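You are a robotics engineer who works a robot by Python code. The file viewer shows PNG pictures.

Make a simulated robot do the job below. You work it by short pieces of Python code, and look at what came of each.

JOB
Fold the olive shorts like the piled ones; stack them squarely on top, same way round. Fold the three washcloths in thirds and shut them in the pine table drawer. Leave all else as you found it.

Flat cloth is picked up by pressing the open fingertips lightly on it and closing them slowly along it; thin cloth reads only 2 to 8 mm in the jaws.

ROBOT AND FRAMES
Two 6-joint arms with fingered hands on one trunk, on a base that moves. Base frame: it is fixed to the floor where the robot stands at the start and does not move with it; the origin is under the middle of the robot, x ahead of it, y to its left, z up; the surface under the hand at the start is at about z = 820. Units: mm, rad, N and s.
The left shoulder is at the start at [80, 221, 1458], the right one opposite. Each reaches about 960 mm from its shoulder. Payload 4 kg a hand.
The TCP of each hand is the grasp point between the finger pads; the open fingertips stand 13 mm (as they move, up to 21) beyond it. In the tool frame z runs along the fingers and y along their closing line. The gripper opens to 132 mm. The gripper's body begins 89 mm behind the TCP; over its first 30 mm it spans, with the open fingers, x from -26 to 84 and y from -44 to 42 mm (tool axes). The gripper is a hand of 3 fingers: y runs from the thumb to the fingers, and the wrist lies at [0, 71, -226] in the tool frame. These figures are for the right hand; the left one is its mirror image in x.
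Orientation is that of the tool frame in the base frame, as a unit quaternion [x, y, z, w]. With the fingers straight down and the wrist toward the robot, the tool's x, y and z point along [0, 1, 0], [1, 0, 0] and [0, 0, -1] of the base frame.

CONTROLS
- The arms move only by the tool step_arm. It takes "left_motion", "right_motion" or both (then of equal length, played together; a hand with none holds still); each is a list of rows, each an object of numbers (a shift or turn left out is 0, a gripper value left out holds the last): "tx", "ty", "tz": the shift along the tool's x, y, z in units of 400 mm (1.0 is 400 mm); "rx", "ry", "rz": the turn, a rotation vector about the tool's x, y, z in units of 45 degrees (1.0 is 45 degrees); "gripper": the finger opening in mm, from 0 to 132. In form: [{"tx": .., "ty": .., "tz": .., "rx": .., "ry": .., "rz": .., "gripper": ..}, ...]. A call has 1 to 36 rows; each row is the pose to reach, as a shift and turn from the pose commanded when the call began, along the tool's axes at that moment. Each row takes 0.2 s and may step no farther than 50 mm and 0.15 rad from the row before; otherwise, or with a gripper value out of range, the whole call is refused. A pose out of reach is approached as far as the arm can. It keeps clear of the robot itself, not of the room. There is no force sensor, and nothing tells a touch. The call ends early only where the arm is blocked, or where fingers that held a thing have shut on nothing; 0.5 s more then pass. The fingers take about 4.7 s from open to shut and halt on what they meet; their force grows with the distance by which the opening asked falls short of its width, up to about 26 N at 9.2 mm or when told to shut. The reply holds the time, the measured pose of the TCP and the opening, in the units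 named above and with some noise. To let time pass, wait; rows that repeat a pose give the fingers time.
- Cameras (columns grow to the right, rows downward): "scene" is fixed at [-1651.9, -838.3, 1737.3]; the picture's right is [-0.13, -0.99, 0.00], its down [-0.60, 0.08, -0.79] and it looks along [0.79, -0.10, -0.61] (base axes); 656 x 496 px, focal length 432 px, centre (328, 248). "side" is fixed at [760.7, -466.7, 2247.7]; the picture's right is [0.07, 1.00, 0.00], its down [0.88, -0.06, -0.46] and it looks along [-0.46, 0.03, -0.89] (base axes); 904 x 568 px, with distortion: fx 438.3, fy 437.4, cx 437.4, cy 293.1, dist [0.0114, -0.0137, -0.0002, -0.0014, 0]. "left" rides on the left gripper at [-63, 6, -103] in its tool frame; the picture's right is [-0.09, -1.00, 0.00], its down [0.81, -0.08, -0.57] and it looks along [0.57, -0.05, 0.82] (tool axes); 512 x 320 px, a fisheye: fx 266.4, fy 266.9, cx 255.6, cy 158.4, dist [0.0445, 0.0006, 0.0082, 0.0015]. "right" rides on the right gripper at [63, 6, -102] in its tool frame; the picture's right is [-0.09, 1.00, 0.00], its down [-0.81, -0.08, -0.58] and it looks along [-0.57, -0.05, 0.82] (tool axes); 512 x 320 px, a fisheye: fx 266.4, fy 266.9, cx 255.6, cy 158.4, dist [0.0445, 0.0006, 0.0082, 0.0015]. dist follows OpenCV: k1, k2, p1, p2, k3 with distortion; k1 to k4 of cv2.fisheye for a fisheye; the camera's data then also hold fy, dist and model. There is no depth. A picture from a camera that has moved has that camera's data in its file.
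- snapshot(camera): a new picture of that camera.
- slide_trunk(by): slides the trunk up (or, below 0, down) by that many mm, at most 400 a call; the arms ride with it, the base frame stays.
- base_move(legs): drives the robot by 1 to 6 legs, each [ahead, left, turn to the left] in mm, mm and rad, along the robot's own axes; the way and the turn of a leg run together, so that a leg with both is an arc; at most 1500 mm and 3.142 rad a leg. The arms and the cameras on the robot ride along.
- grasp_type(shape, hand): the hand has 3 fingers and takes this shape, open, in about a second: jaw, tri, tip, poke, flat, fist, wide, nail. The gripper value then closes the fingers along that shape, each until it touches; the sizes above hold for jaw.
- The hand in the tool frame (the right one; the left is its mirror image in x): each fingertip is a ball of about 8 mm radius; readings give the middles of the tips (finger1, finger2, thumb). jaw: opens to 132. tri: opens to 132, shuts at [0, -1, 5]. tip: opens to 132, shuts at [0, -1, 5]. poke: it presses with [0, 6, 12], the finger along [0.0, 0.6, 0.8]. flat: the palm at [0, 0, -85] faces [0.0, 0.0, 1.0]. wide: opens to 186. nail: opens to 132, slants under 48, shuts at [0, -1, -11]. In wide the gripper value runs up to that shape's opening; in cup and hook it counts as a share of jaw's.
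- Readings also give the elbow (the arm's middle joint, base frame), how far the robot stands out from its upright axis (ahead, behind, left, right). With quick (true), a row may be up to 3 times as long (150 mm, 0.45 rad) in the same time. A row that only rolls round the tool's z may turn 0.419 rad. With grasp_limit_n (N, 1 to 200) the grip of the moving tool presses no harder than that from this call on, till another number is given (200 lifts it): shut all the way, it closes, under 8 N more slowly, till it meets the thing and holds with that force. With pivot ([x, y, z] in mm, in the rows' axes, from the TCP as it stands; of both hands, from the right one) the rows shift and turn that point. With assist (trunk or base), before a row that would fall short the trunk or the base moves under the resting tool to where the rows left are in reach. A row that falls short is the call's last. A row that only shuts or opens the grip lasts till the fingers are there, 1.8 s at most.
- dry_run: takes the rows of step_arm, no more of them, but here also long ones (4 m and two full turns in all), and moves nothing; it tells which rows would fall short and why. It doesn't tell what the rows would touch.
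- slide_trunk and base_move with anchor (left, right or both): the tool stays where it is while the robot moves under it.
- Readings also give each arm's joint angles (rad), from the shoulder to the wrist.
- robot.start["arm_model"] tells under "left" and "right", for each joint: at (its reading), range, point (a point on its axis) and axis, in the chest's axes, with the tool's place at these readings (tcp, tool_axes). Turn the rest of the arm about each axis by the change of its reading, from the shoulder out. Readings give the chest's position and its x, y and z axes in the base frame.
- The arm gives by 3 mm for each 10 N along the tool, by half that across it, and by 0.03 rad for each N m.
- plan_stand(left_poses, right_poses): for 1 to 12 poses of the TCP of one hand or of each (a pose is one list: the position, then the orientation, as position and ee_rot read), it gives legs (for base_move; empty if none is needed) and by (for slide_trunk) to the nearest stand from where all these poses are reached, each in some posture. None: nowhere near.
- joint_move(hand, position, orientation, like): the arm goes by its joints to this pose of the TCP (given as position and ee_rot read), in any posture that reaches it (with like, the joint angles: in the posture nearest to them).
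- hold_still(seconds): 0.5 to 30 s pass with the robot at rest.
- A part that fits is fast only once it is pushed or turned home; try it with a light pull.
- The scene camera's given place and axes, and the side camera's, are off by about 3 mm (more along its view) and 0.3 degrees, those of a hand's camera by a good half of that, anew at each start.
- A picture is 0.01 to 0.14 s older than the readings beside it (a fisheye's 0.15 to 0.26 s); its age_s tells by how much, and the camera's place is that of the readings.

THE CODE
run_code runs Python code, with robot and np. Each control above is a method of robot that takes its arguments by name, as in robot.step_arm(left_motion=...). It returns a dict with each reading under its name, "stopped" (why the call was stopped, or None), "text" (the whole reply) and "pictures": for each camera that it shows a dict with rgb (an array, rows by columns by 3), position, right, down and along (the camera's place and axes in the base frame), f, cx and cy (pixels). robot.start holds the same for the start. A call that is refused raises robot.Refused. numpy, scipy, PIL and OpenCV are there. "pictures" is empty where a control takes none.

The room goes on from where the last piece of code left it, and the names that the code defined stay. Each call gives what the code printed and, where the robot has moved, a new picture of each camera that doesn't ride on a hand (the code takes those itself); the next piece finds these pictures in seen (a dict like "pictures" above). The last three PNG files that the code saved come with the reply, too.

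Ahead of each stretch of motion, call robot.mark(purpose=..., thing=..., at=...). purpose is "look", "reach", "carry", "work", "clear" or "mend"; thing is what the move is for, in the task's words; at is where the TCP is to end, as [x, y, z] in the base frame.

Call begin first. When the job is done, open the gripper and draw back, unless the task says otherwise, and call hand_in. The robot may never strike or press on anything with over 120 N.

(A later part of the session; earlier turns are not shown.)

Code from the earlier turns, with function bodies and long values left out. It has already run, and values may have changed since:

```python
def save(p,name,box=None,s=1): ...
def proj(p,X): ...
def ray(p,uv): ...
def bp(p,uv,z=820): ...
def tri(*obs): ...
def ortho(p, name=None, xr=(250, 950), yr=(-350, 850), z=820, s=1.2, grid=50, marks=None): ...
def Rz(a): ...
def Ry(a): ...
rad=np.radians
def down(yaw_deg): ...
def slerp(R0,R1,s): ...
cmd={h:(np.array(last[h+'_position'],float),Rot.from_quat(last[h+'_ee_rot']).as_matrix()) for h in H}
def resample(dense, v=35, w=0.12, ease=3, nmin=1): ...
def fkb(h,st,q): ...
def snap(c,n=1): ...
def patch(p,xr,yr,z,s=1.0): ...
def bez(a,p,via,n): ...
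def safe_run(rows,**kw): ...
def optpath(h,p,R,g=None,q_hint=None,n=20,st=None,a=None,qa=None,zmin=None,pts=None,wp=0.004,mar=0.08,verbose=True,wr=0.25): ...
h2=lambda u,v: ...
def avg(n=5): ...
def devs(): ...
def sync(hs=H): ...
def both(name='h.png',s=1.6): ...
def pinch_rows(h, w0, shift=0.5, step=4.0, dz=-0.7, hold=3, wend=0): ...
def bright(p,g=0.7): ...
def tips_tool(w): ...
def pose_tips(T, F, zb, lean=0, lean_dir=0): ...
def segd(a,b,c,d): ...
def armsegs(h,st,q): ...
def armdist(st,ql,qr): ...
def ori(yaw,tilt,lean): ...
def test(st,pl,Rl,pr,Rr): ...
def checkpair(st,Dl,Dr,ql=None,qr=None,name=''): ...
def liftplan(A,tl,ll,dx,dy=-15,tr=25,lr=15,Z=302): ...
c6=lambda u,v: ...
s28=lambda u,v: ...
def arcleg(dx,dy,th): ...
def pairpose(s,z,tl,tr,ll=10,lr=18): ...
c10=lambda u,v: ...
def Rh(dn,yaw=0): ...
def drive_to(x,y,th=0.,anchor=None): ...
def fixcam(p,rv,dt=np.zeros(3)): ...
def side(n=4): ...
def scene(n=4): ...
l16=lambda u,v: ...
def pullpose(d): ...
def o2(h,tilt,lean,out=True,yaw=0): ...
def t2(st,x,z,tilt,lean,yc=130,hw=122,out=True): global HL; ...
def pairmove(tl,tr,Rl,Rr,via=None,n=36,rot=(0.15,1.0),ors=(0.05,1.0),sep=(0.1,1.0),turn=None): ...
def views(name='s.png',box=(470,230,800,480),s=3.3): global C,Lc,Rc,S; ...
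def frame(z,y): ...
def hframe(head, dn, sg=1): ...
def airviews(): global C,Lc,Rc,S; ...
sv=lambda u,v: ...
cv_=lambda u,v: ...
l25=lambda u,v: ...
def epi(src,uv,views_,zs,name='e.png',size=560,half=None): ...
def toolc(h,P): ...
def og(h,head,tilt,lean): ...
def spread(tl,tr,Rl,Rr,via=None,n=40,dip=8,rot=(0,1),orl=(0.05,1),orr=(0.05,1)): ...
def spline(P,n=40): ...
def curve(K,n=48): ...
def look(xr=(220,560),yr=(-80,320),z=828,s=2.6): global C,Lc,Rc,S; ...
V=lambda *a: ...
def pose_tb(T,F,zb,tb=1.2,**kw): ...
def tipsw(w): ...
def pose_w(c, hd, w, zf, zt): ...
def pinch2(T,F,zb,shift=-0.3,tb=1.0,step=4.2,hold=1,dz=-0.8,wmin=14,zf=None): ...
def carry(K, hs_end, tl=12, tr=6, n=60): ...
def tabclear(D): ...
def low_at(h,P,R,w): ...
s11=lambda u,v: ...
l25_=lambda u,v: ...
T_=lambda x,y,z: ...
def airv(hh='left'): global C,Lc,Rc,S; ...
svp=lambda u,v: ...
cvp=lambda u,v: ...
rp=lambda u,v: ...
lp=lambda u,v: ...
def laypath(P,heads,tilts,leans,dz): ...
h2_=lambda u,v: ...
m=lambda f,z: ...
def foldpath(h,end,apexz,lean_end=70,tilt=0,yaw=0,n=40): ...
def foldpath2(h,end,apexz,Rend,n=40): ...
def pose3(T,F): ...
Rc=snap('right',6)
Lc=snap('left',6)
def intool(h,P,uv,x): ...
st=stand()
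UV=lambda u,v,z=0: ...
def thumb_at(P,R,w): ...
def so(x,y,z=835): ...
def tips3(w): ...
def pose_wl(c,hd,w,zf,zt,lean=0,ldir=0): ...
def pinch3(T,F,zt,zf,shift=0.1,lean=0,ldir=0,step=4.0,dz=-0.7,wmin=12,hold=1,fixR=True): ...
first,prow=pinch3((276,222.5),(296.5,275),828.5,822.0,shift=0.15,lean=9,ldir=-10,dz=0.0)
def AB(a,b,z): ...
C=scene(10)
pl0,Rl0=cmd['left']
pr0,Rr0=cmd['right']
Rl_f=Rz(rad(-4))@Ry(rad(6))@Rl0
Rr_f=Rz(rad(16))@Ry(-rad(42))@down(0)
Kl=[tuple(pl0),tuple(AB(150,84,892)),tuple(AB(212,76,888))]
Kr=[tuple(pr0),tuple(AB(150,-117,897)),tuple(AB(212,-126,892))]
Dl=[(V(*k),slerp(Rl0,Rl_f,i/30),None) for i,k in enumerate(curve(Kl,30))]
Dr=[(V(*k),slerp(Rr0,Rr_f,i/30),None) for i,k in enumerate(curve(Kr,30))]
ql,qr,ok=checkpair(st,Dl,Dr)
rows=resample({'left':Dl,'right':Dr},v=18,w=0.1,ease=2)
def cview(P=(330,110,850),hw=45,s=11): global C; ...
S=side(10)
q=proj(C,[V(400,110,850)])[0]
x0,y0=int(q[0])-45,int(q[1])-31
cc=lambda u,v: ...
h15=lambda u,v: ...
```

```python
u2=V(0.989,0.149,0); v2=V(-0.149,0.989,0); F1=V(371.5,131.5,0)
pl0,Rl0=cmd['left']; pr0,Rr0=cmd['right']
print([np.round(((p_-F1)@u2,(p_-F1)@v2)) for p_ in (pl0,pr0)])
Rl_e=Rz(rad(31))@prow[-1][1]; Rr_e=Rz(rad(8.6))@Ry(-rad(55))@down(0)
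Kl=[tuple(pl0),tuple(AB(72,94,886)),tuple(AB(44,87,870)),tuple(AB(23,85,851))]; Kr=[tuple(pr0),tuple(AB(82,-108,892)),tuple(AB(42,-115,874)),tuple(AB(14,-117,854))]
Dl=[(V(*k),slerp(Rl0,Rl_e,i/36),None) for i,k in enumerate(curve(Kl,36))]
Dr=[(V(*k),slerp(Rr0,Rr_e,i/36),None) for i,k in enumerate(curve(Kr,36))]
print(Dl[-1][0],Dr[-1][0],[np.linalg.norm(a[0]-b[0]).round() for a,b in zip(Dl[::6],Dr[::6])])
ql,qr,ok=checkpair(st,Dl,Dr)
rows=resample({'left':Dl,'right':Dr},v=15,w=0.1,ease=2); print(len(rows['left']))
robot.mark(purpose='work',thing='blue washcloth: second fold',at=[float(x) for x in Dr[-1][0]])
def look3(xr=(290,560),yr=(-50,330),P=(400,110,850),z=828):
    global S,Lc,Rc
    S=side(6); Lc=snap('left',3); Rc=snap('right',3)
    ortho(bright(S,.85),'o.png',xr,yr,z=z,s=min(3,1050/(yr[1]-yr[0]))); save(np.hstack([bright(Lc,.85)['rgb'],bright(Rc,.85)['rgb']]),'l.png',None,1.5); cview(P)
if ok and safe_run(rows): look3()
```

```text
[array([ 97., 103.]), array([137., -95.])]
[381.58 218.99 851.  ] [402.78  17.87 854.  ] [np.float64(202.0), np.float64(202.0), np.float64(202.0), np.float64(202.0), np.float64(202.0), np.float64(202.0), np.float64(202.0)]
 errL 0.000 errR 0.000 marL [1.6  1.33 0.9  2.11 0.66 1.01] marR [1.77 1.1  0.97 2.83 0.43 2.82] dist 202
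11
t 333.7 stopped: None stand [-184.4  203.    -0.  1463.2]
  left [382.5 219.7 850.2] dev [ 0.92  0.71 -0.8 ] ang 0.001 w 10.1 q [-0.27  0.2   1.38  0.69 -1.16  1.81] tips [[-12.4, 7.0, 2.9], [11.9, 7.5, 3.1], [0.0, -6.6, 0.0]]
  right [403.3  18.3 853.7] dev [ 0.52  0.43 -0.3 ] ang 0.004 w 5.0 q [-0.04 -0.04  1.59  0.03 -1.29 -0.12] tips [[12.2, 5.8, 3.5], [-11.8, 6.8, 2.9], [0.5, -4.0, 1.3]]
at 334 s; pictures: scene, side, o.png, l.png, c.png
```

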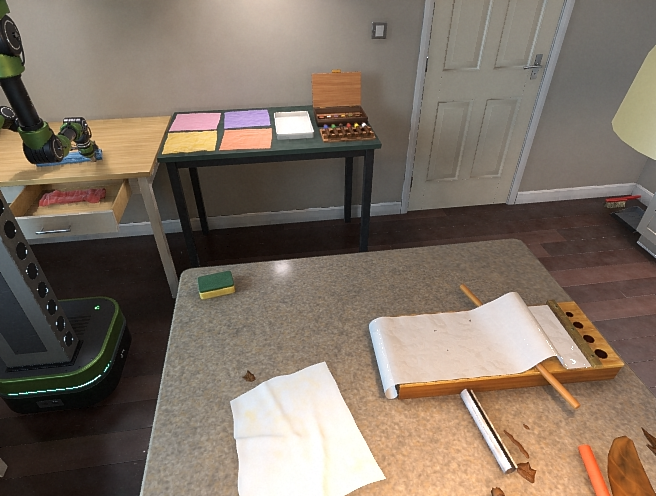

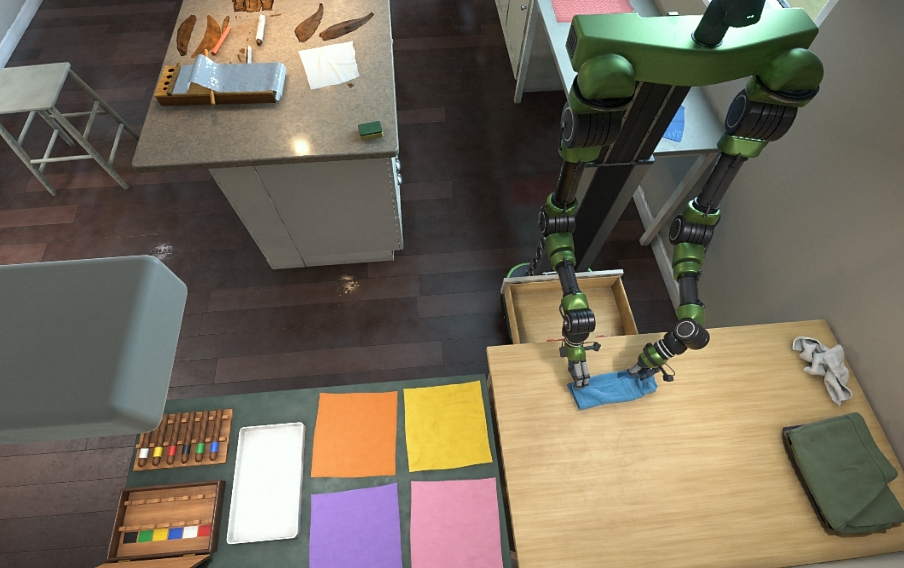

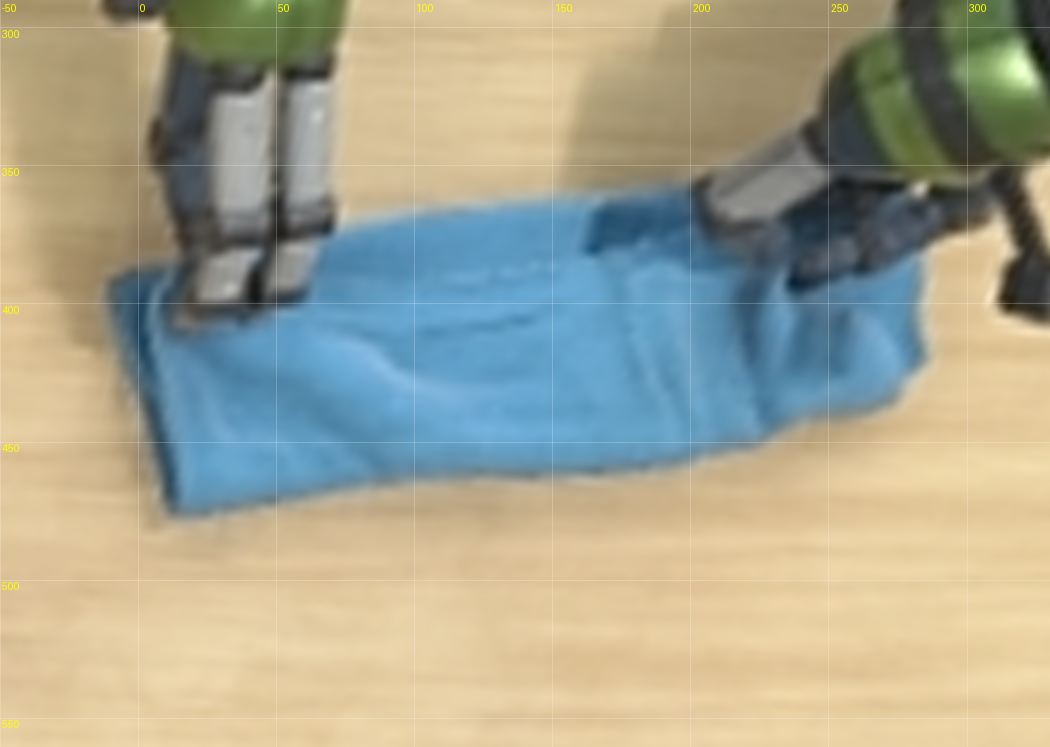

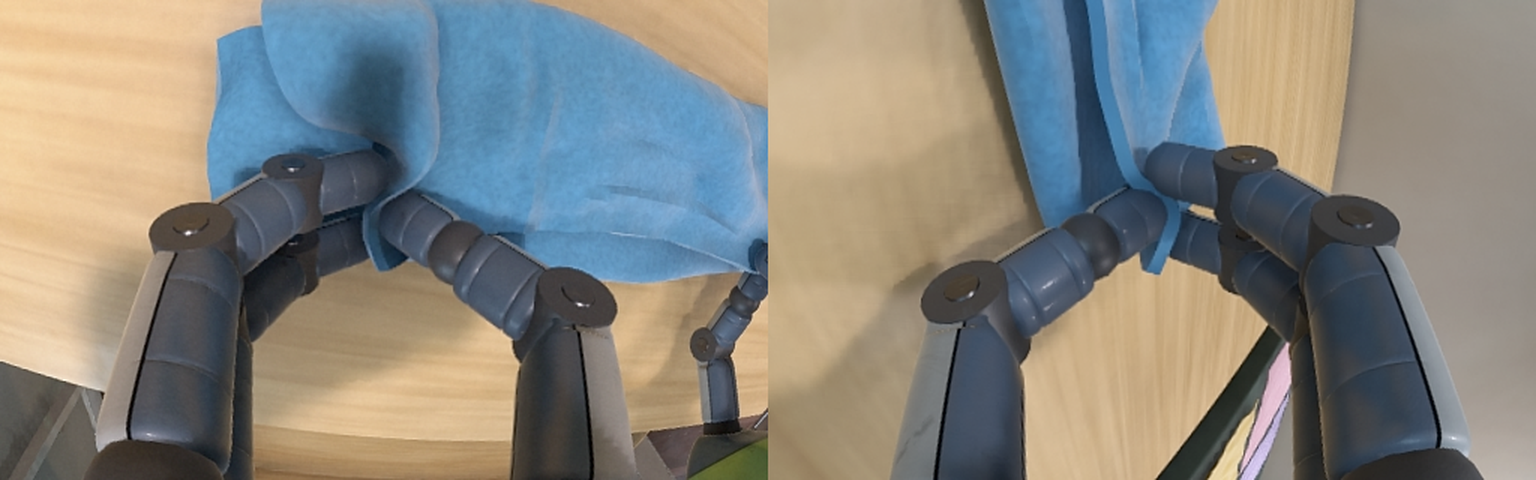

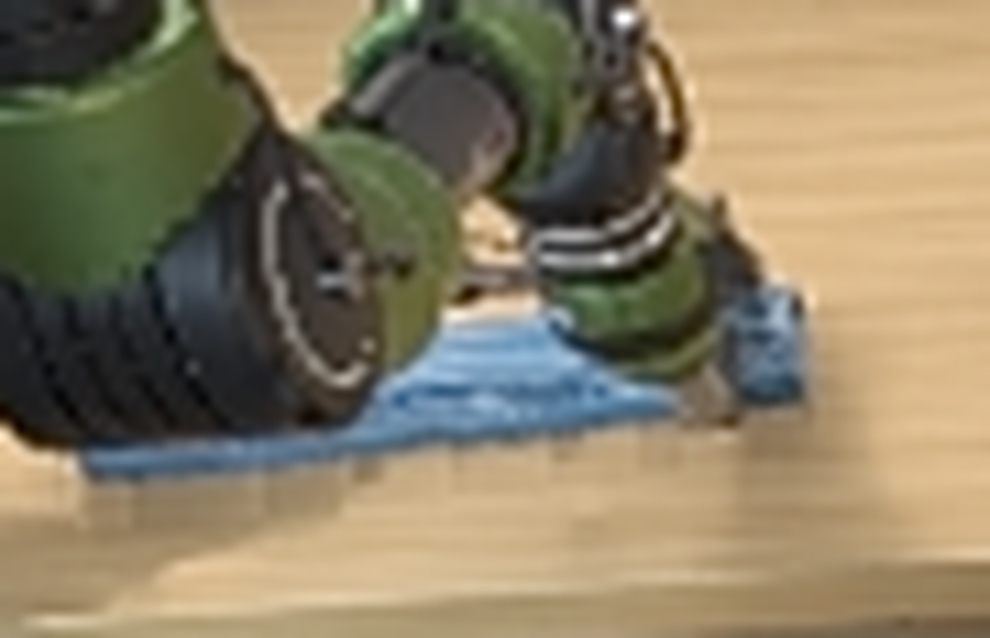

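```python
pl0,Rl0=cmd['left']; pr0,Rr0=cmd['right']
pl1=pl0-u2*6+V(0,0,-2); pr1=pr0-u2*5+V(0,0,-2)
tl=pl1+Rl0@tipsw(6)[1]; tr=pr1+Rr0@tipsw(4)[1]
L=[(pl1,Rl0,None)]; Rr=[(pr1,Rr0,None)]
Rl_o=Rz(rad(8.6))@og('left',90,3,8)
for i in range(1,10):
    w_=10+6*i; R_=slerp(Rl0,Rl_o,i/9)
    L.append((thumb_at(tl+V(0,0,0.4*i)+v2*0.6*i,R_,max(w_-6,8)),R_,w_))
for i in range(1,10):
    w_=min(6+6*i,62); Rr.append((thumb_at(tr-u2*np.interp(i,[0,2,6,9],[0,1,26,34])+V(0,0,np.interp(i,[0,5,9],[0,0,14])),Rr0,max(w_-6,6)),Rr0,w_))
# on to the ends
Rr_o=Rz(rad(8.6))@og('right',90,0,8)
pL=AB(42,108,893); pR_=AB(42,-106,893)
Dl=[(p_,Rl_o,62) for p_ in bez(L[-1][0],pL,[L[-1][0]+V(0,0,25),pL+V(-8,0,0)],30)]
Dr=[(p_,slerp(Rr0,Rr_o,i/30),62) for i,p_ in enumerate(bez(Rr[-1][0],pR_,[Rr[-1][0]+V(0,0,14),pR_+V(-12,0,6)],30))]
ql,qr,ok=checkpair(st,L+Dl,Rr+Dr)
r2=resample({'left':Dl,'right':Dr},v=20,w=0.135,ease=2)
rows={'left':L+r2['left'],'right':Rr+r2['right']}; print(len(rows['left']))
robot.mark(purpose='clear',thing='blue washcloth',at=[float(x) for x in pR_])
if ok and safe_run(rows): look3()
```

```text
errL 0.001 errR 0.001 marL [1.59 1.3  1.06 2.17 0.68 1.15] marR [1.81 1.02 0.78 2.15 0.25 1.61] dist 202
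24
t 338.9 stopped: None stand [-184.4  203.    -0.  1463.2]
  left [396.8 245.5 892.4] dev [-0.15  0.93 -0.6 ] ang 0.004 w 61.0 q [-0.21  0.23  1.46  0.67 -1.32  1.84] tips [[-12.1, 38.9, 5.0], [12.5, 38.9, 6.1], [0.6, -39.1, 4.0]]
  right [429.2  33.3 893.3] dev [0.37 0.38 0.3 ] ang 0.003 w 61.3 q [ 0.04  0.36  1.29  0.71 -1.66  1.39] tips [[12.1, 38.4, 5.8], [-12.8, 39.3, 5.8], [-0.2, -38.9, 5.0]]
at 339 s; pictures: scene, side, o.png, l.png, c.png
```

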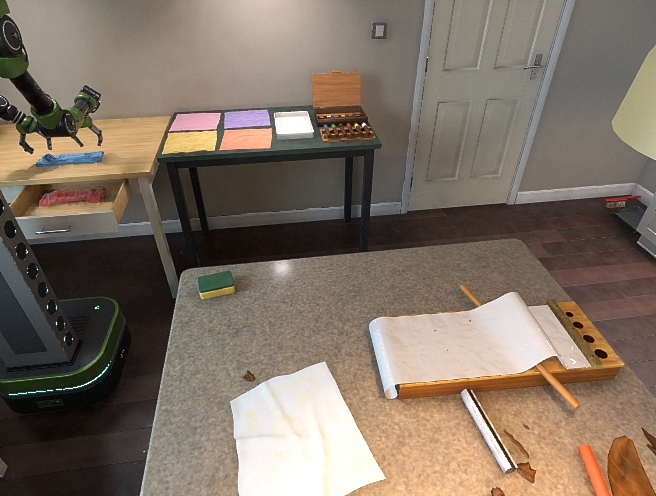

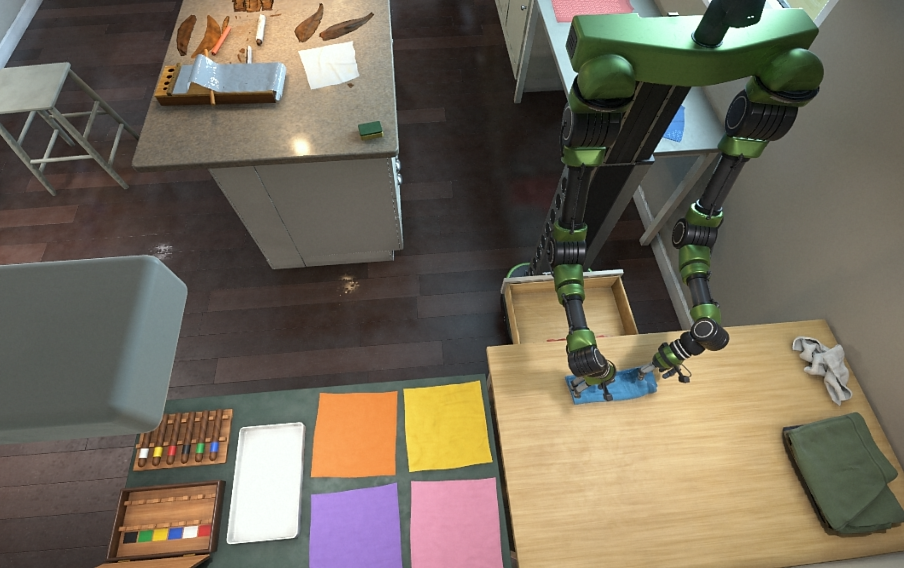

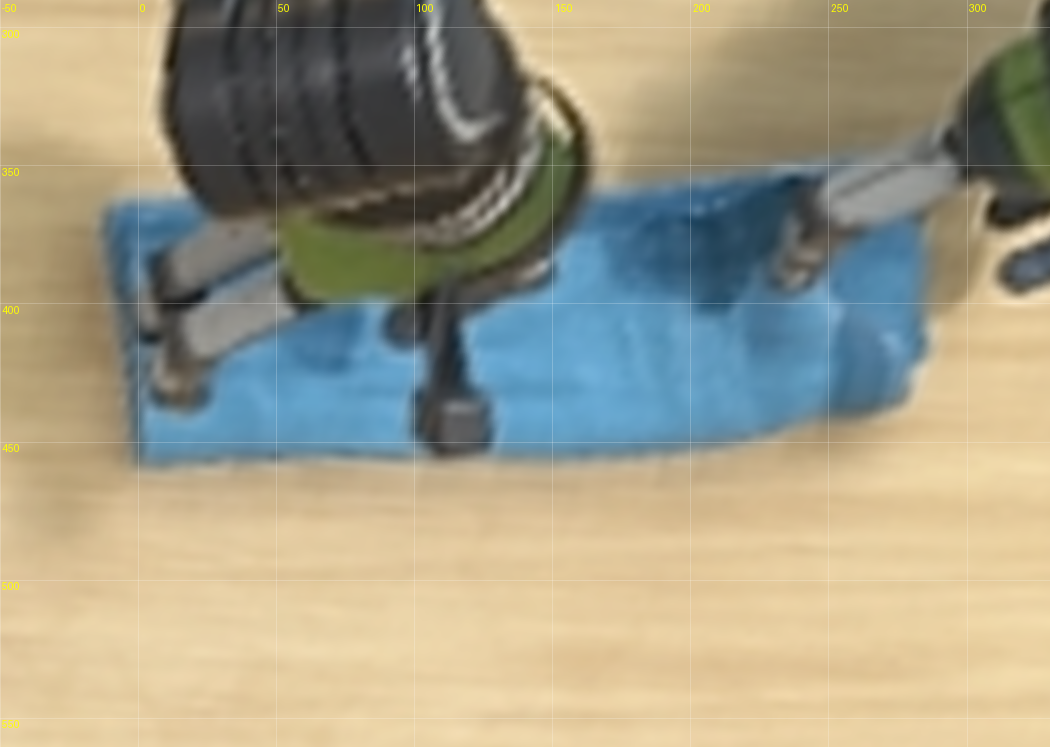

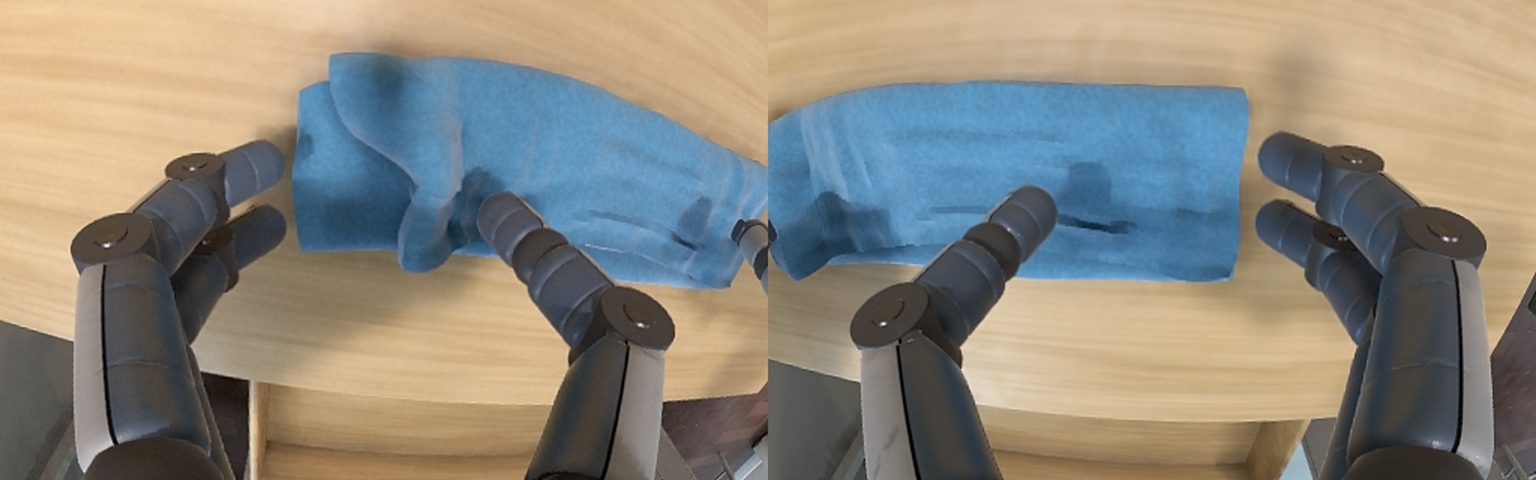

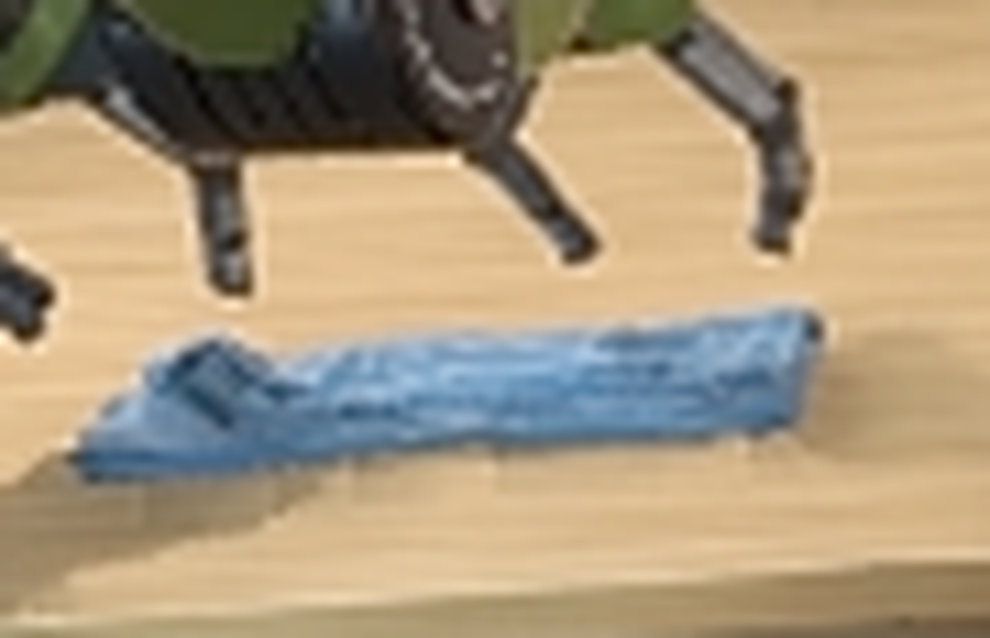

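```python
save(bright(Lc,.8),'l.png',(170,20,370,200),4.5); save(bright(Rc,.8),'r.png',(0,60,140,210),6)
cview((360,235,845),22,22)
```

```text
at 339 s; pictures: l.png, r.png, c.png
```

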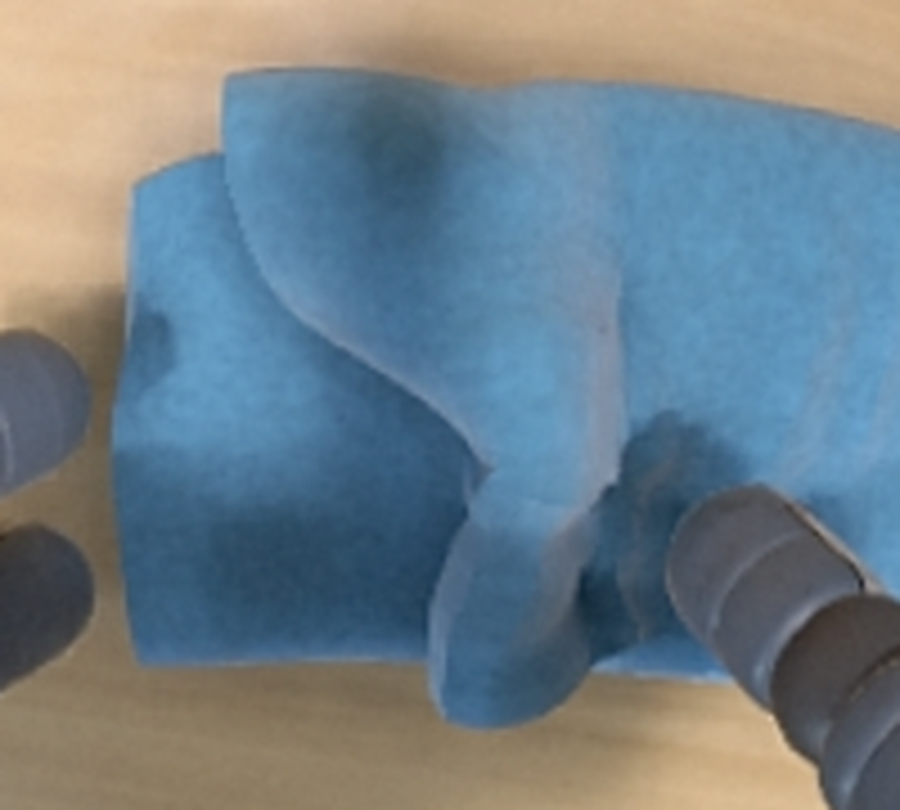

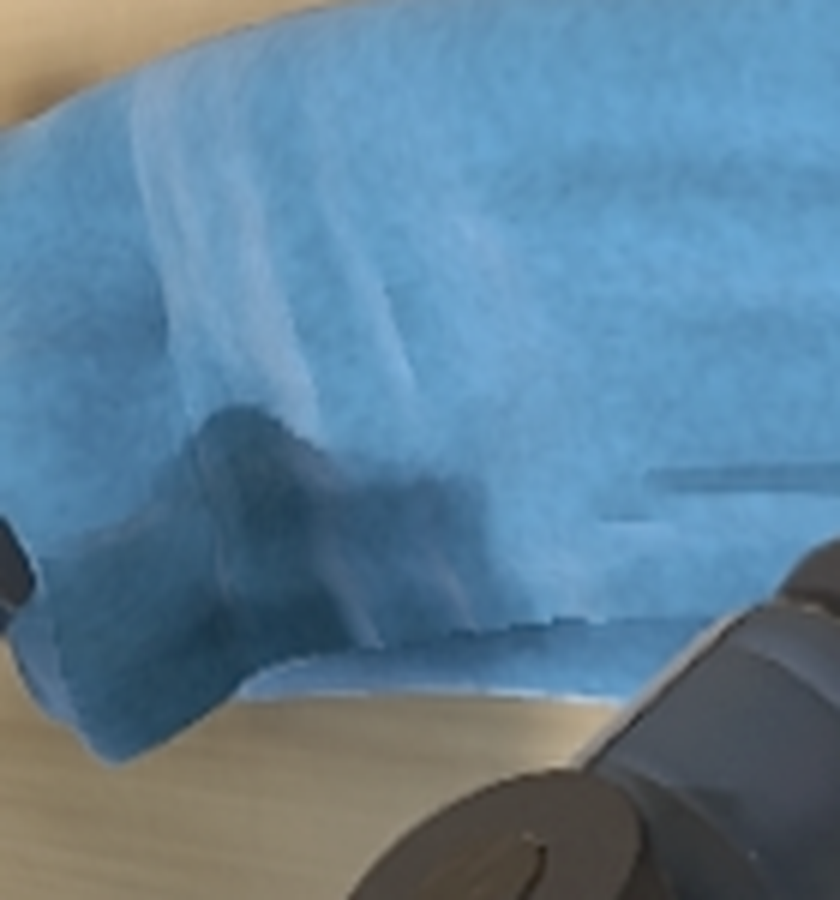

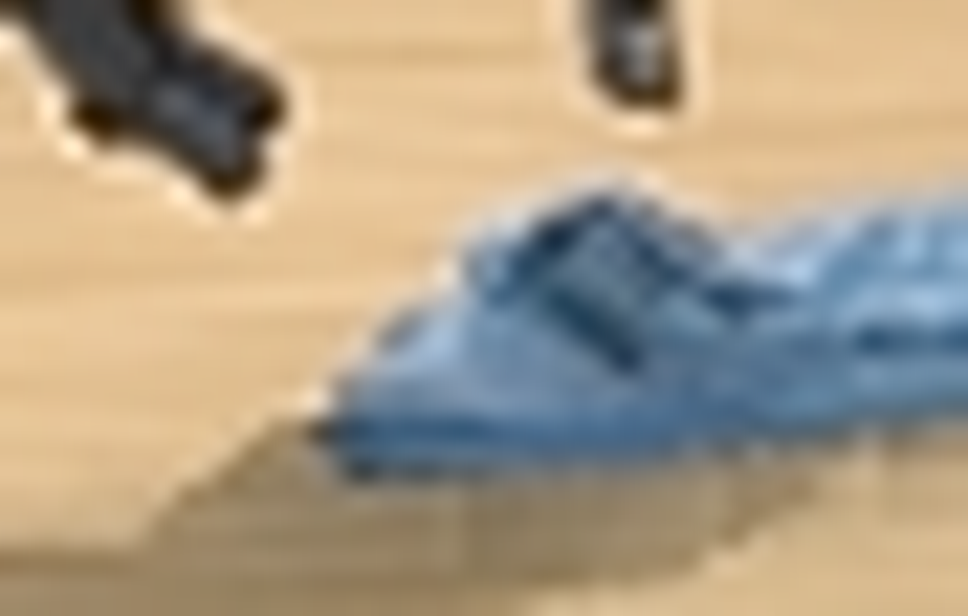

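```python
q=proj(C,[V(360,235,845)])[0]; x0,y0=int(q[0])-22,int(q[1])-15
cc=lambda u,v:(x0+u/22-.5,y0+v/22-.5); lc=lambda u,v:(170+u/4.5-.5,20+v/4.5-.5); rc=lambda u,v:(u/6-.5,60+v/6-.5)
print('apex',tri((Lc,lc(500,727)),(Rc,rc(118,765))),tri((Lc,lc(500,727)),(Rc,rc(118,765)),(C,cc(610,195))))
print('foot',tri((Lc,lc(595,662)),(Rc,rc(262,672))),tri((Lc,lc(595,662)),(C,cc(760,310))))
print('outer',tri((Lc,lc(438,705)),(C,cc(515,265))))
for nm,uv in (('apex',(610,195)),('outer',(515,265)),('corner',(635,368)),('foot',(760,310)),('f1 end',(335,440))):
    d=ray(C,cc(*uv)); print(nm,[(C['position']+d*(x-C['position'][0])/d[0]).round().tolist() for x in (352,362,372)])
for nm,uv in (('f1 end',(138,663)),('inner corner',(135,185)),('f2 end',(225,75)),('f1',(420,660)),('f1',(700,678))): print(nm,[bp(Lc,lc(*uv),z).round().tolist() for z in (828,836)])
for nm,uv in (('hem corner',(1232-768,278)),('f2 end',(1247-768,92)),('f1',(1050-768,277)),('f2',(1000-768,82))): print(nm,[bp(Rc,h15(*uv),z).round().tolist() for z in (828,836)])
```

```text
apex (array([368.44, 222.32, 870.52]), [1.4805002655282817, 1.4805002655282364]) (array([372.42, 217.  , 873.93]), [7.047193989350077, 0.49931691042078397, 6.882839000887957])
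foot (array([373.2 , 206.41, 853.37]), [2.7166528175872666, 2.7166528175874105]) (array([370.02, 196.24, 846.45]), [7.353962932676779, 7.353962932676915])
outer (array([364.83, 229.44, 864.25]), [0.19340687474668314, 0.19340687474675666])
apex [[352.0, 199.0, 884.0], [362.0, 204.0, 880.0], [372.0, 209.0, 876.0]]
outer [[352.0, 223.0, 870.0], [362.0, 228.0, 865.0], [372.0, 233.0, 861.0]]
corner [[352.0, 208.0, 845.0], [362.0, 213.0, 841.0], [372.0, 219.0, 836.0]]
foot [[352.0, 179.0, 857.0], [362.0, 184.0, 852.0], [372.0, 189.0, 848.0]]
f1 end [[352.0, 273.0, 833.0], [362.0, 278.0, 828.0], [372.0, 284.0, 824.0]]
f1 end [[343.0, 271.0, 828.0], [347.0, 271.0, 836.0]]
inner corner [[419.0, 284.0, 828.0], [420.0, 283.0, 836.0]]
f2 end [[437.0, 274.0, 828.0], [437.0, 274.0, 836.0]]
f1 [[352.0, 225.0, 828.0], [357.0, 227.0, 836.0]]
f1 [[358.0, 176.0, 828.0], [362.0, 180.0, 836.0]]
hem corner [[366.0, -12.0, 828.0], [371.0, -10.0, 836.0]]
f2 end [[461.0, -5.0, 828.0], [462.0, -3.0, 836.0]]
f1 [[360.0, 85.0, 828.0], [365.0, 83.0, 836.0]]
f2 [[461.0, 105.0, 828.0], [461.0, 101.0, 836.0]]
at 339 s; pictures: none, as the robot has not moved
```

```python
firstR,prowR=pinch2((410,77),(413,0),828.0,shift=-0.15,tb=1.0); print(firstR[2])
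wl=76; Rh_=Rz(rad(4))@og('left',90,18,68)
a0=cmd['left']; p1=thumb_at((347,219,861),Rh_,wl)
print((p1+tips3(wl)@Rh_.T).round())
Dl=[(p_,slerp(a0[1],Rh_,min(1,i/27)),wl) for i,p_ in enumerate(bez(a0[0],p1,[a0[0]+V(-30,0,8),p1+V(-20,0,22)],30))]
b0=cmd['right']
Dr=[(p_,slerp(b0[1],firstR[1],min(1,i/20)),None) for i,p_ in enumerate(bez(b0[0],firstR[0],[b0[0]+V(-12,3,-10),firstR[0]+V(0,0,18)],30))]
ql,qr,ok=checkpair(st,Dl,Dr)
rows=resample({'left':Dl,'right':Dr},v=16,w=0.135,ease=2); print(len(rows['left']))
print([(r[0]+tips3(70)@r[1].T)[2].round().tolist() for r in rows['left']])
robot.mark(purpose='mend',thing='blue washcloth: tucked corner',at=[float(x) for x in p1])
if ok and safe_run(rows): look((290,520),(-50,350),835,2.6)
```

```text
60.55841939723393
[[364. 308. 839.]
 [373. 309. 861.]
 [347. 219. 861.]]
 errL 0.001 errR 0.000 marL [1.64 0.91 0.84 1.23 0.68 1.15] marR [1.83 1.51 1.08 2.15 0.35 1.48] dist 214
10
[[398.0, 202.0, 893.0], [388.0, 203.0, 895.0], [377.0, 205.0, 895.0], [367.0, 207.0, 893.0], [359.0, 211.0, 890.0], [351.0, 214.0, 886.0], [346.0, 217.0, 880.0], [343.0, 220.0, 874.0], [343.0, 221.0, 867.0], [348.0, 222.0, 861.0]]
t 341.6 stopped: None stand [-184.4  203.    -0.  1463.3]
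  left [353.5 266.2 856.7] dev [-0.1   1.17 -0.34] ang 0.004 w 76.7 q [-0.12 -0.19  1.39  1.64 -0.83  0.01] tips [[-12.6, 45.4, 4.8], [11.5, 45.8, 5.7], [0.4, -46.5, 4.2]]
  right [412.2  39.  842.8] dev [0.7  0.61 2.64] ang 0.002 w 61.0 q [ 0.01  0.4   1.1   0.67 -1.55  1.49] tips [[11.8, 38.9, 4.9], [-12.8, 39.3, 5.8], [-0.2, -39.0, 3.5]]
at 342 s; pictures: scene, side, o.png, l.png, r.png
```

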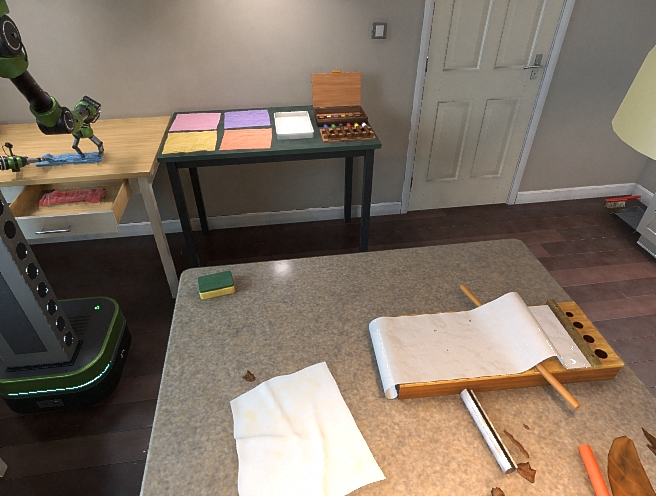

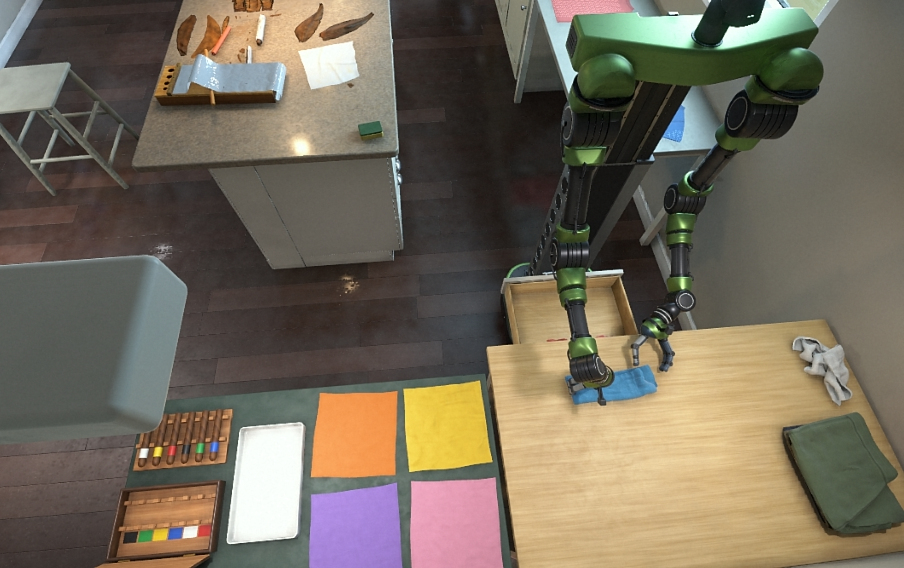

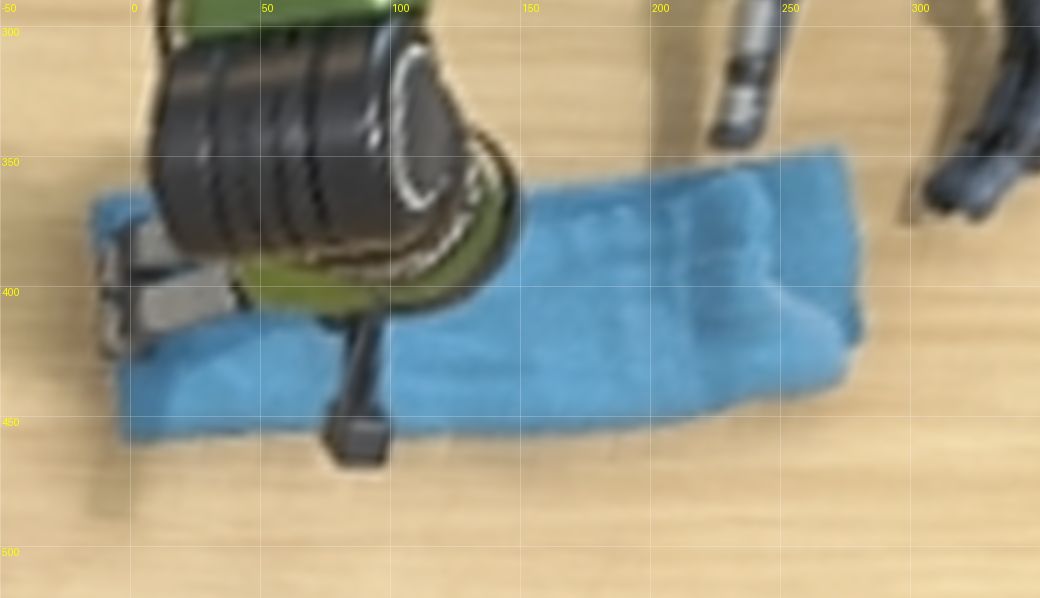

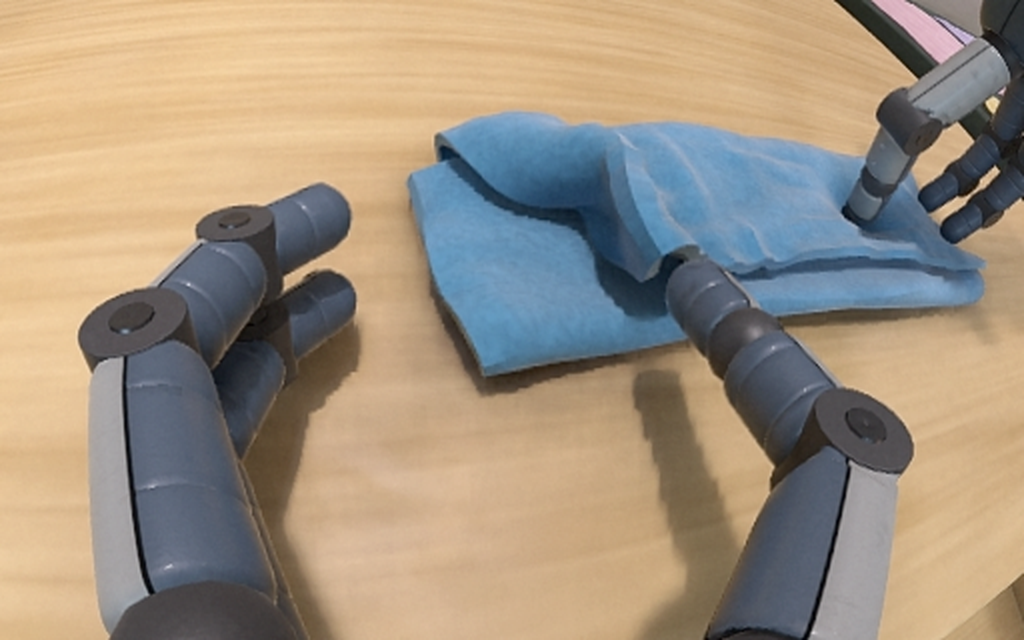

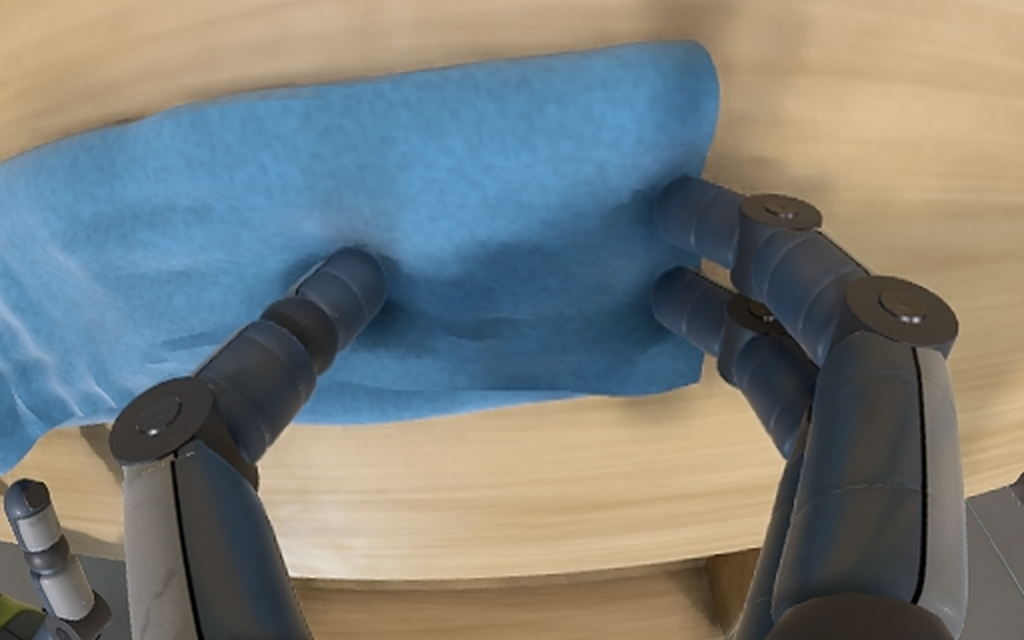

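```python
def atx(P,uv,xs): 
    d=ray(P,uv); return [(P['position']+d*(x-P['position'][0])/d[0]).round().tolist() for x in xs]
for nm,uv in (('apex',(686,248)),('apex in',(684,257)),('corner',(645,279)),('side',(600,250)),('side2',(585,210)),('foot',(735,272))): print(nm,atx(Lc,h2_(*uv),(358,366,374,385,400)))
print(tri((Lc,h2_(645,279)),(S,so(356,243))), tri((Lc,h2_(686,248)),(Rc,h2_(0,472))))
save(bright(Lc,.8),'l.png',(260,40,420,190),6)
```

```text
apex [[358.0, 223.0, 866.0], [366.0, 214.0, 856.0], [374.0, 206.0, 847.0], [385.0, 194.0, 834.0], [400.0, 178.0, 816.0]]
apex in [[358.0, 221.0, 862.0], [366.0, 213.0, 852.0], [374.0, 204.0, 842.0], [385.0, 192.0, 829.0], [400.0, 176.0, 810.0]]
corner [[358.0, 229.0, 853.0], [366.0, 221.0, 842.0], [374.0, 213.0, 831.0], [385.0, 202.0, 816.0], [400.0, 188.0, 795.0]]
side [[358.0, 246.0, 865.0], [366.0, 240.0, 855.0], [374.0, 234.0, 845.0], [385.0, 226.0, 832.0], [400.0, 215.0, 814.0]]
side2 [[358.0, 254.0, 878.0], [366.0, 249.0, 870.0], [374.0, 244.0, 861.0], [385.0, 237.0, 850.0], [400.0, 228.0, 835.0]]
foot [[358.0, 200.0, 856.0], [366.0, 189.0, 845.0], [374.0, 178.0, 834.0], [385.0, 163.0, 820.0], [400.0, 143.0, 800.0]]
(array([359.37, 231.34, 854.36]), [2.815088701975786, 2.815088701975747]) (array([362.84, 221.25, 862.93]), [2.621755121871827, 2.6217551218717716])
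at 342 s; pictures: l.png
```

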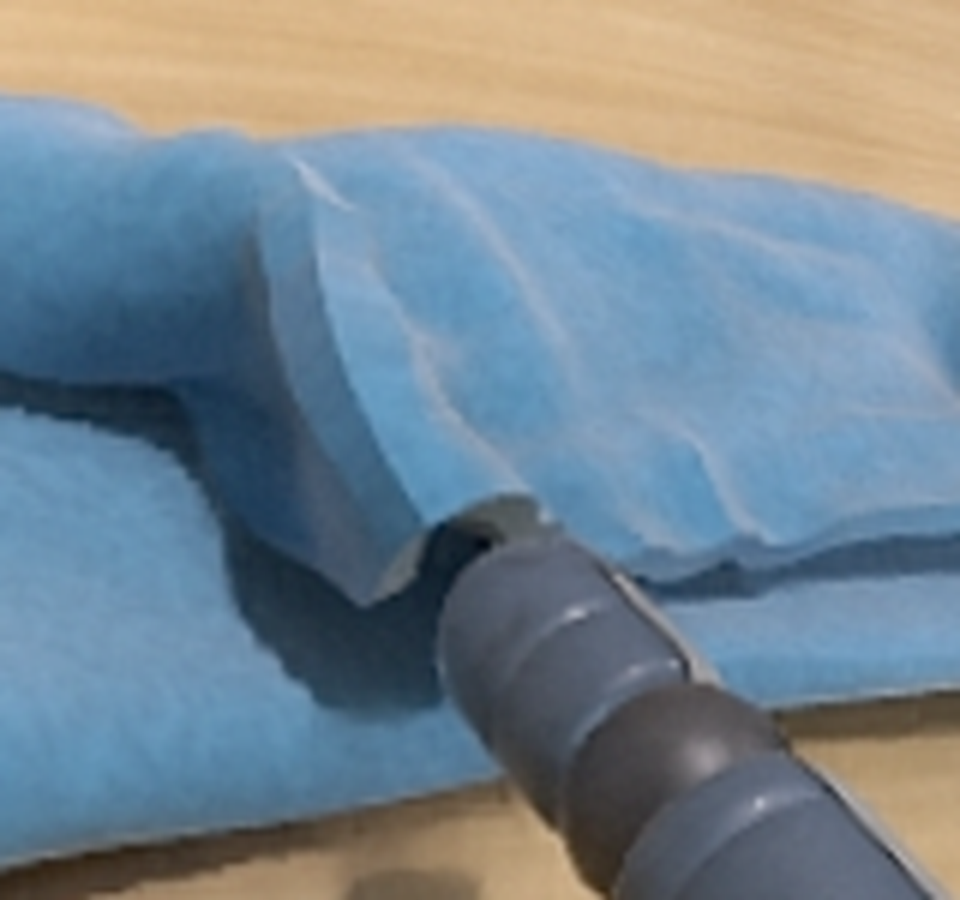

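```python
t0=cmd['left'][0]+Rh_@tipsw(wl)[1]
Ks=[tuple(t0),(352,216,850),(364,215,847),(374,219,846.5),(377,235,847),(376,255,849),(374,274,852)]
sc=[(thumb_at(k,Rh_,wl),Rh_,None) for k in curve(Ks,60)]
print(min((r[0]+tips3(wl)@Rh_.T)[:,2].min() for r in sc))
Rh2=Rz(rad(4))@og('left',90,18,68)@Rz(0)
print([(r[0]+tips3(wl)@Rh_.T)[:2].round().tolist() for r in sc[::15]])
```

```text
824.1976121068583
[[[364.0, 308.0, 839.0], [373.0, 309.0, 861.0]], [[375.0, 304.0, 825.0], [383.0, 305.0, 848.0]], [[391.0, 308.0, 824.0], [400.0, 309.0, 846.0]], [[394.0, 334.0, 826.0], [403.0, 335.0, 848.0]], [[391.0, 363.0, 830.0], [400.0, 364.0, 852.0]]]
at 342 s; pictures: none, as the robot has not moved
```

```python
Rh2=Rz(rad(4))@og('left',78,18,68)
sc=[]
for i,k in enumerate(curve(Ks,60)):
    R_=slerp(Rh_,Rh2,min(1,i/10)); sc.append((thumb_at(k,R_,wl),R_,None))
zmin=min((r[0]+tips3(wl)@r[1].T)[:,2].min() for r in sc); print(zmin)
ql,qr,ok=checkpair(st,sc,[cmd['right']+(None,)]*61)
rows=resample({'left':sc},v=10,w=0.1,ease=1); print(len(rows['left']))
if ok and zmin>834 and safe_run(rows): look((290,520),(-50,350),835,2.6)
```

```text
838.7028582607045
 errL 0.000 errR 0.000 marL [1.73 0.95 1.14 1.23 0.99 2.96] marR [1.86 1.54 1.08 2.2  0.46 1.51] dist 224
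11
t 344.5 stopped: None stand [-184.3  203.    -0.  1463.2]
  left [384.4 320.6 856.8] dev [ 0.41  1.3  -0.32] ang 0.003 w 76.7 q [ 0.07 -0.12  1.37  1.37 -1.02  0.  ] tips [[-12.6, 45.4, 4.8], [11.5, 45.8, 5.7], [0.4, -46.5, 4.2]]
  right [412.3  38.8 842.6] dev [0.8  0.41 2.44] ang 0.002 w 62.2 q [ 0.01  0.4   1.1   0.67 -1.55  1.49] tips [[11.8, 38.9, 4.9], [-12.8, 39.3, 5.8], [-0.1, -39.7, 3.8]]
at 344 s; pictures: scene, side, o.png, l.png, r.png
```

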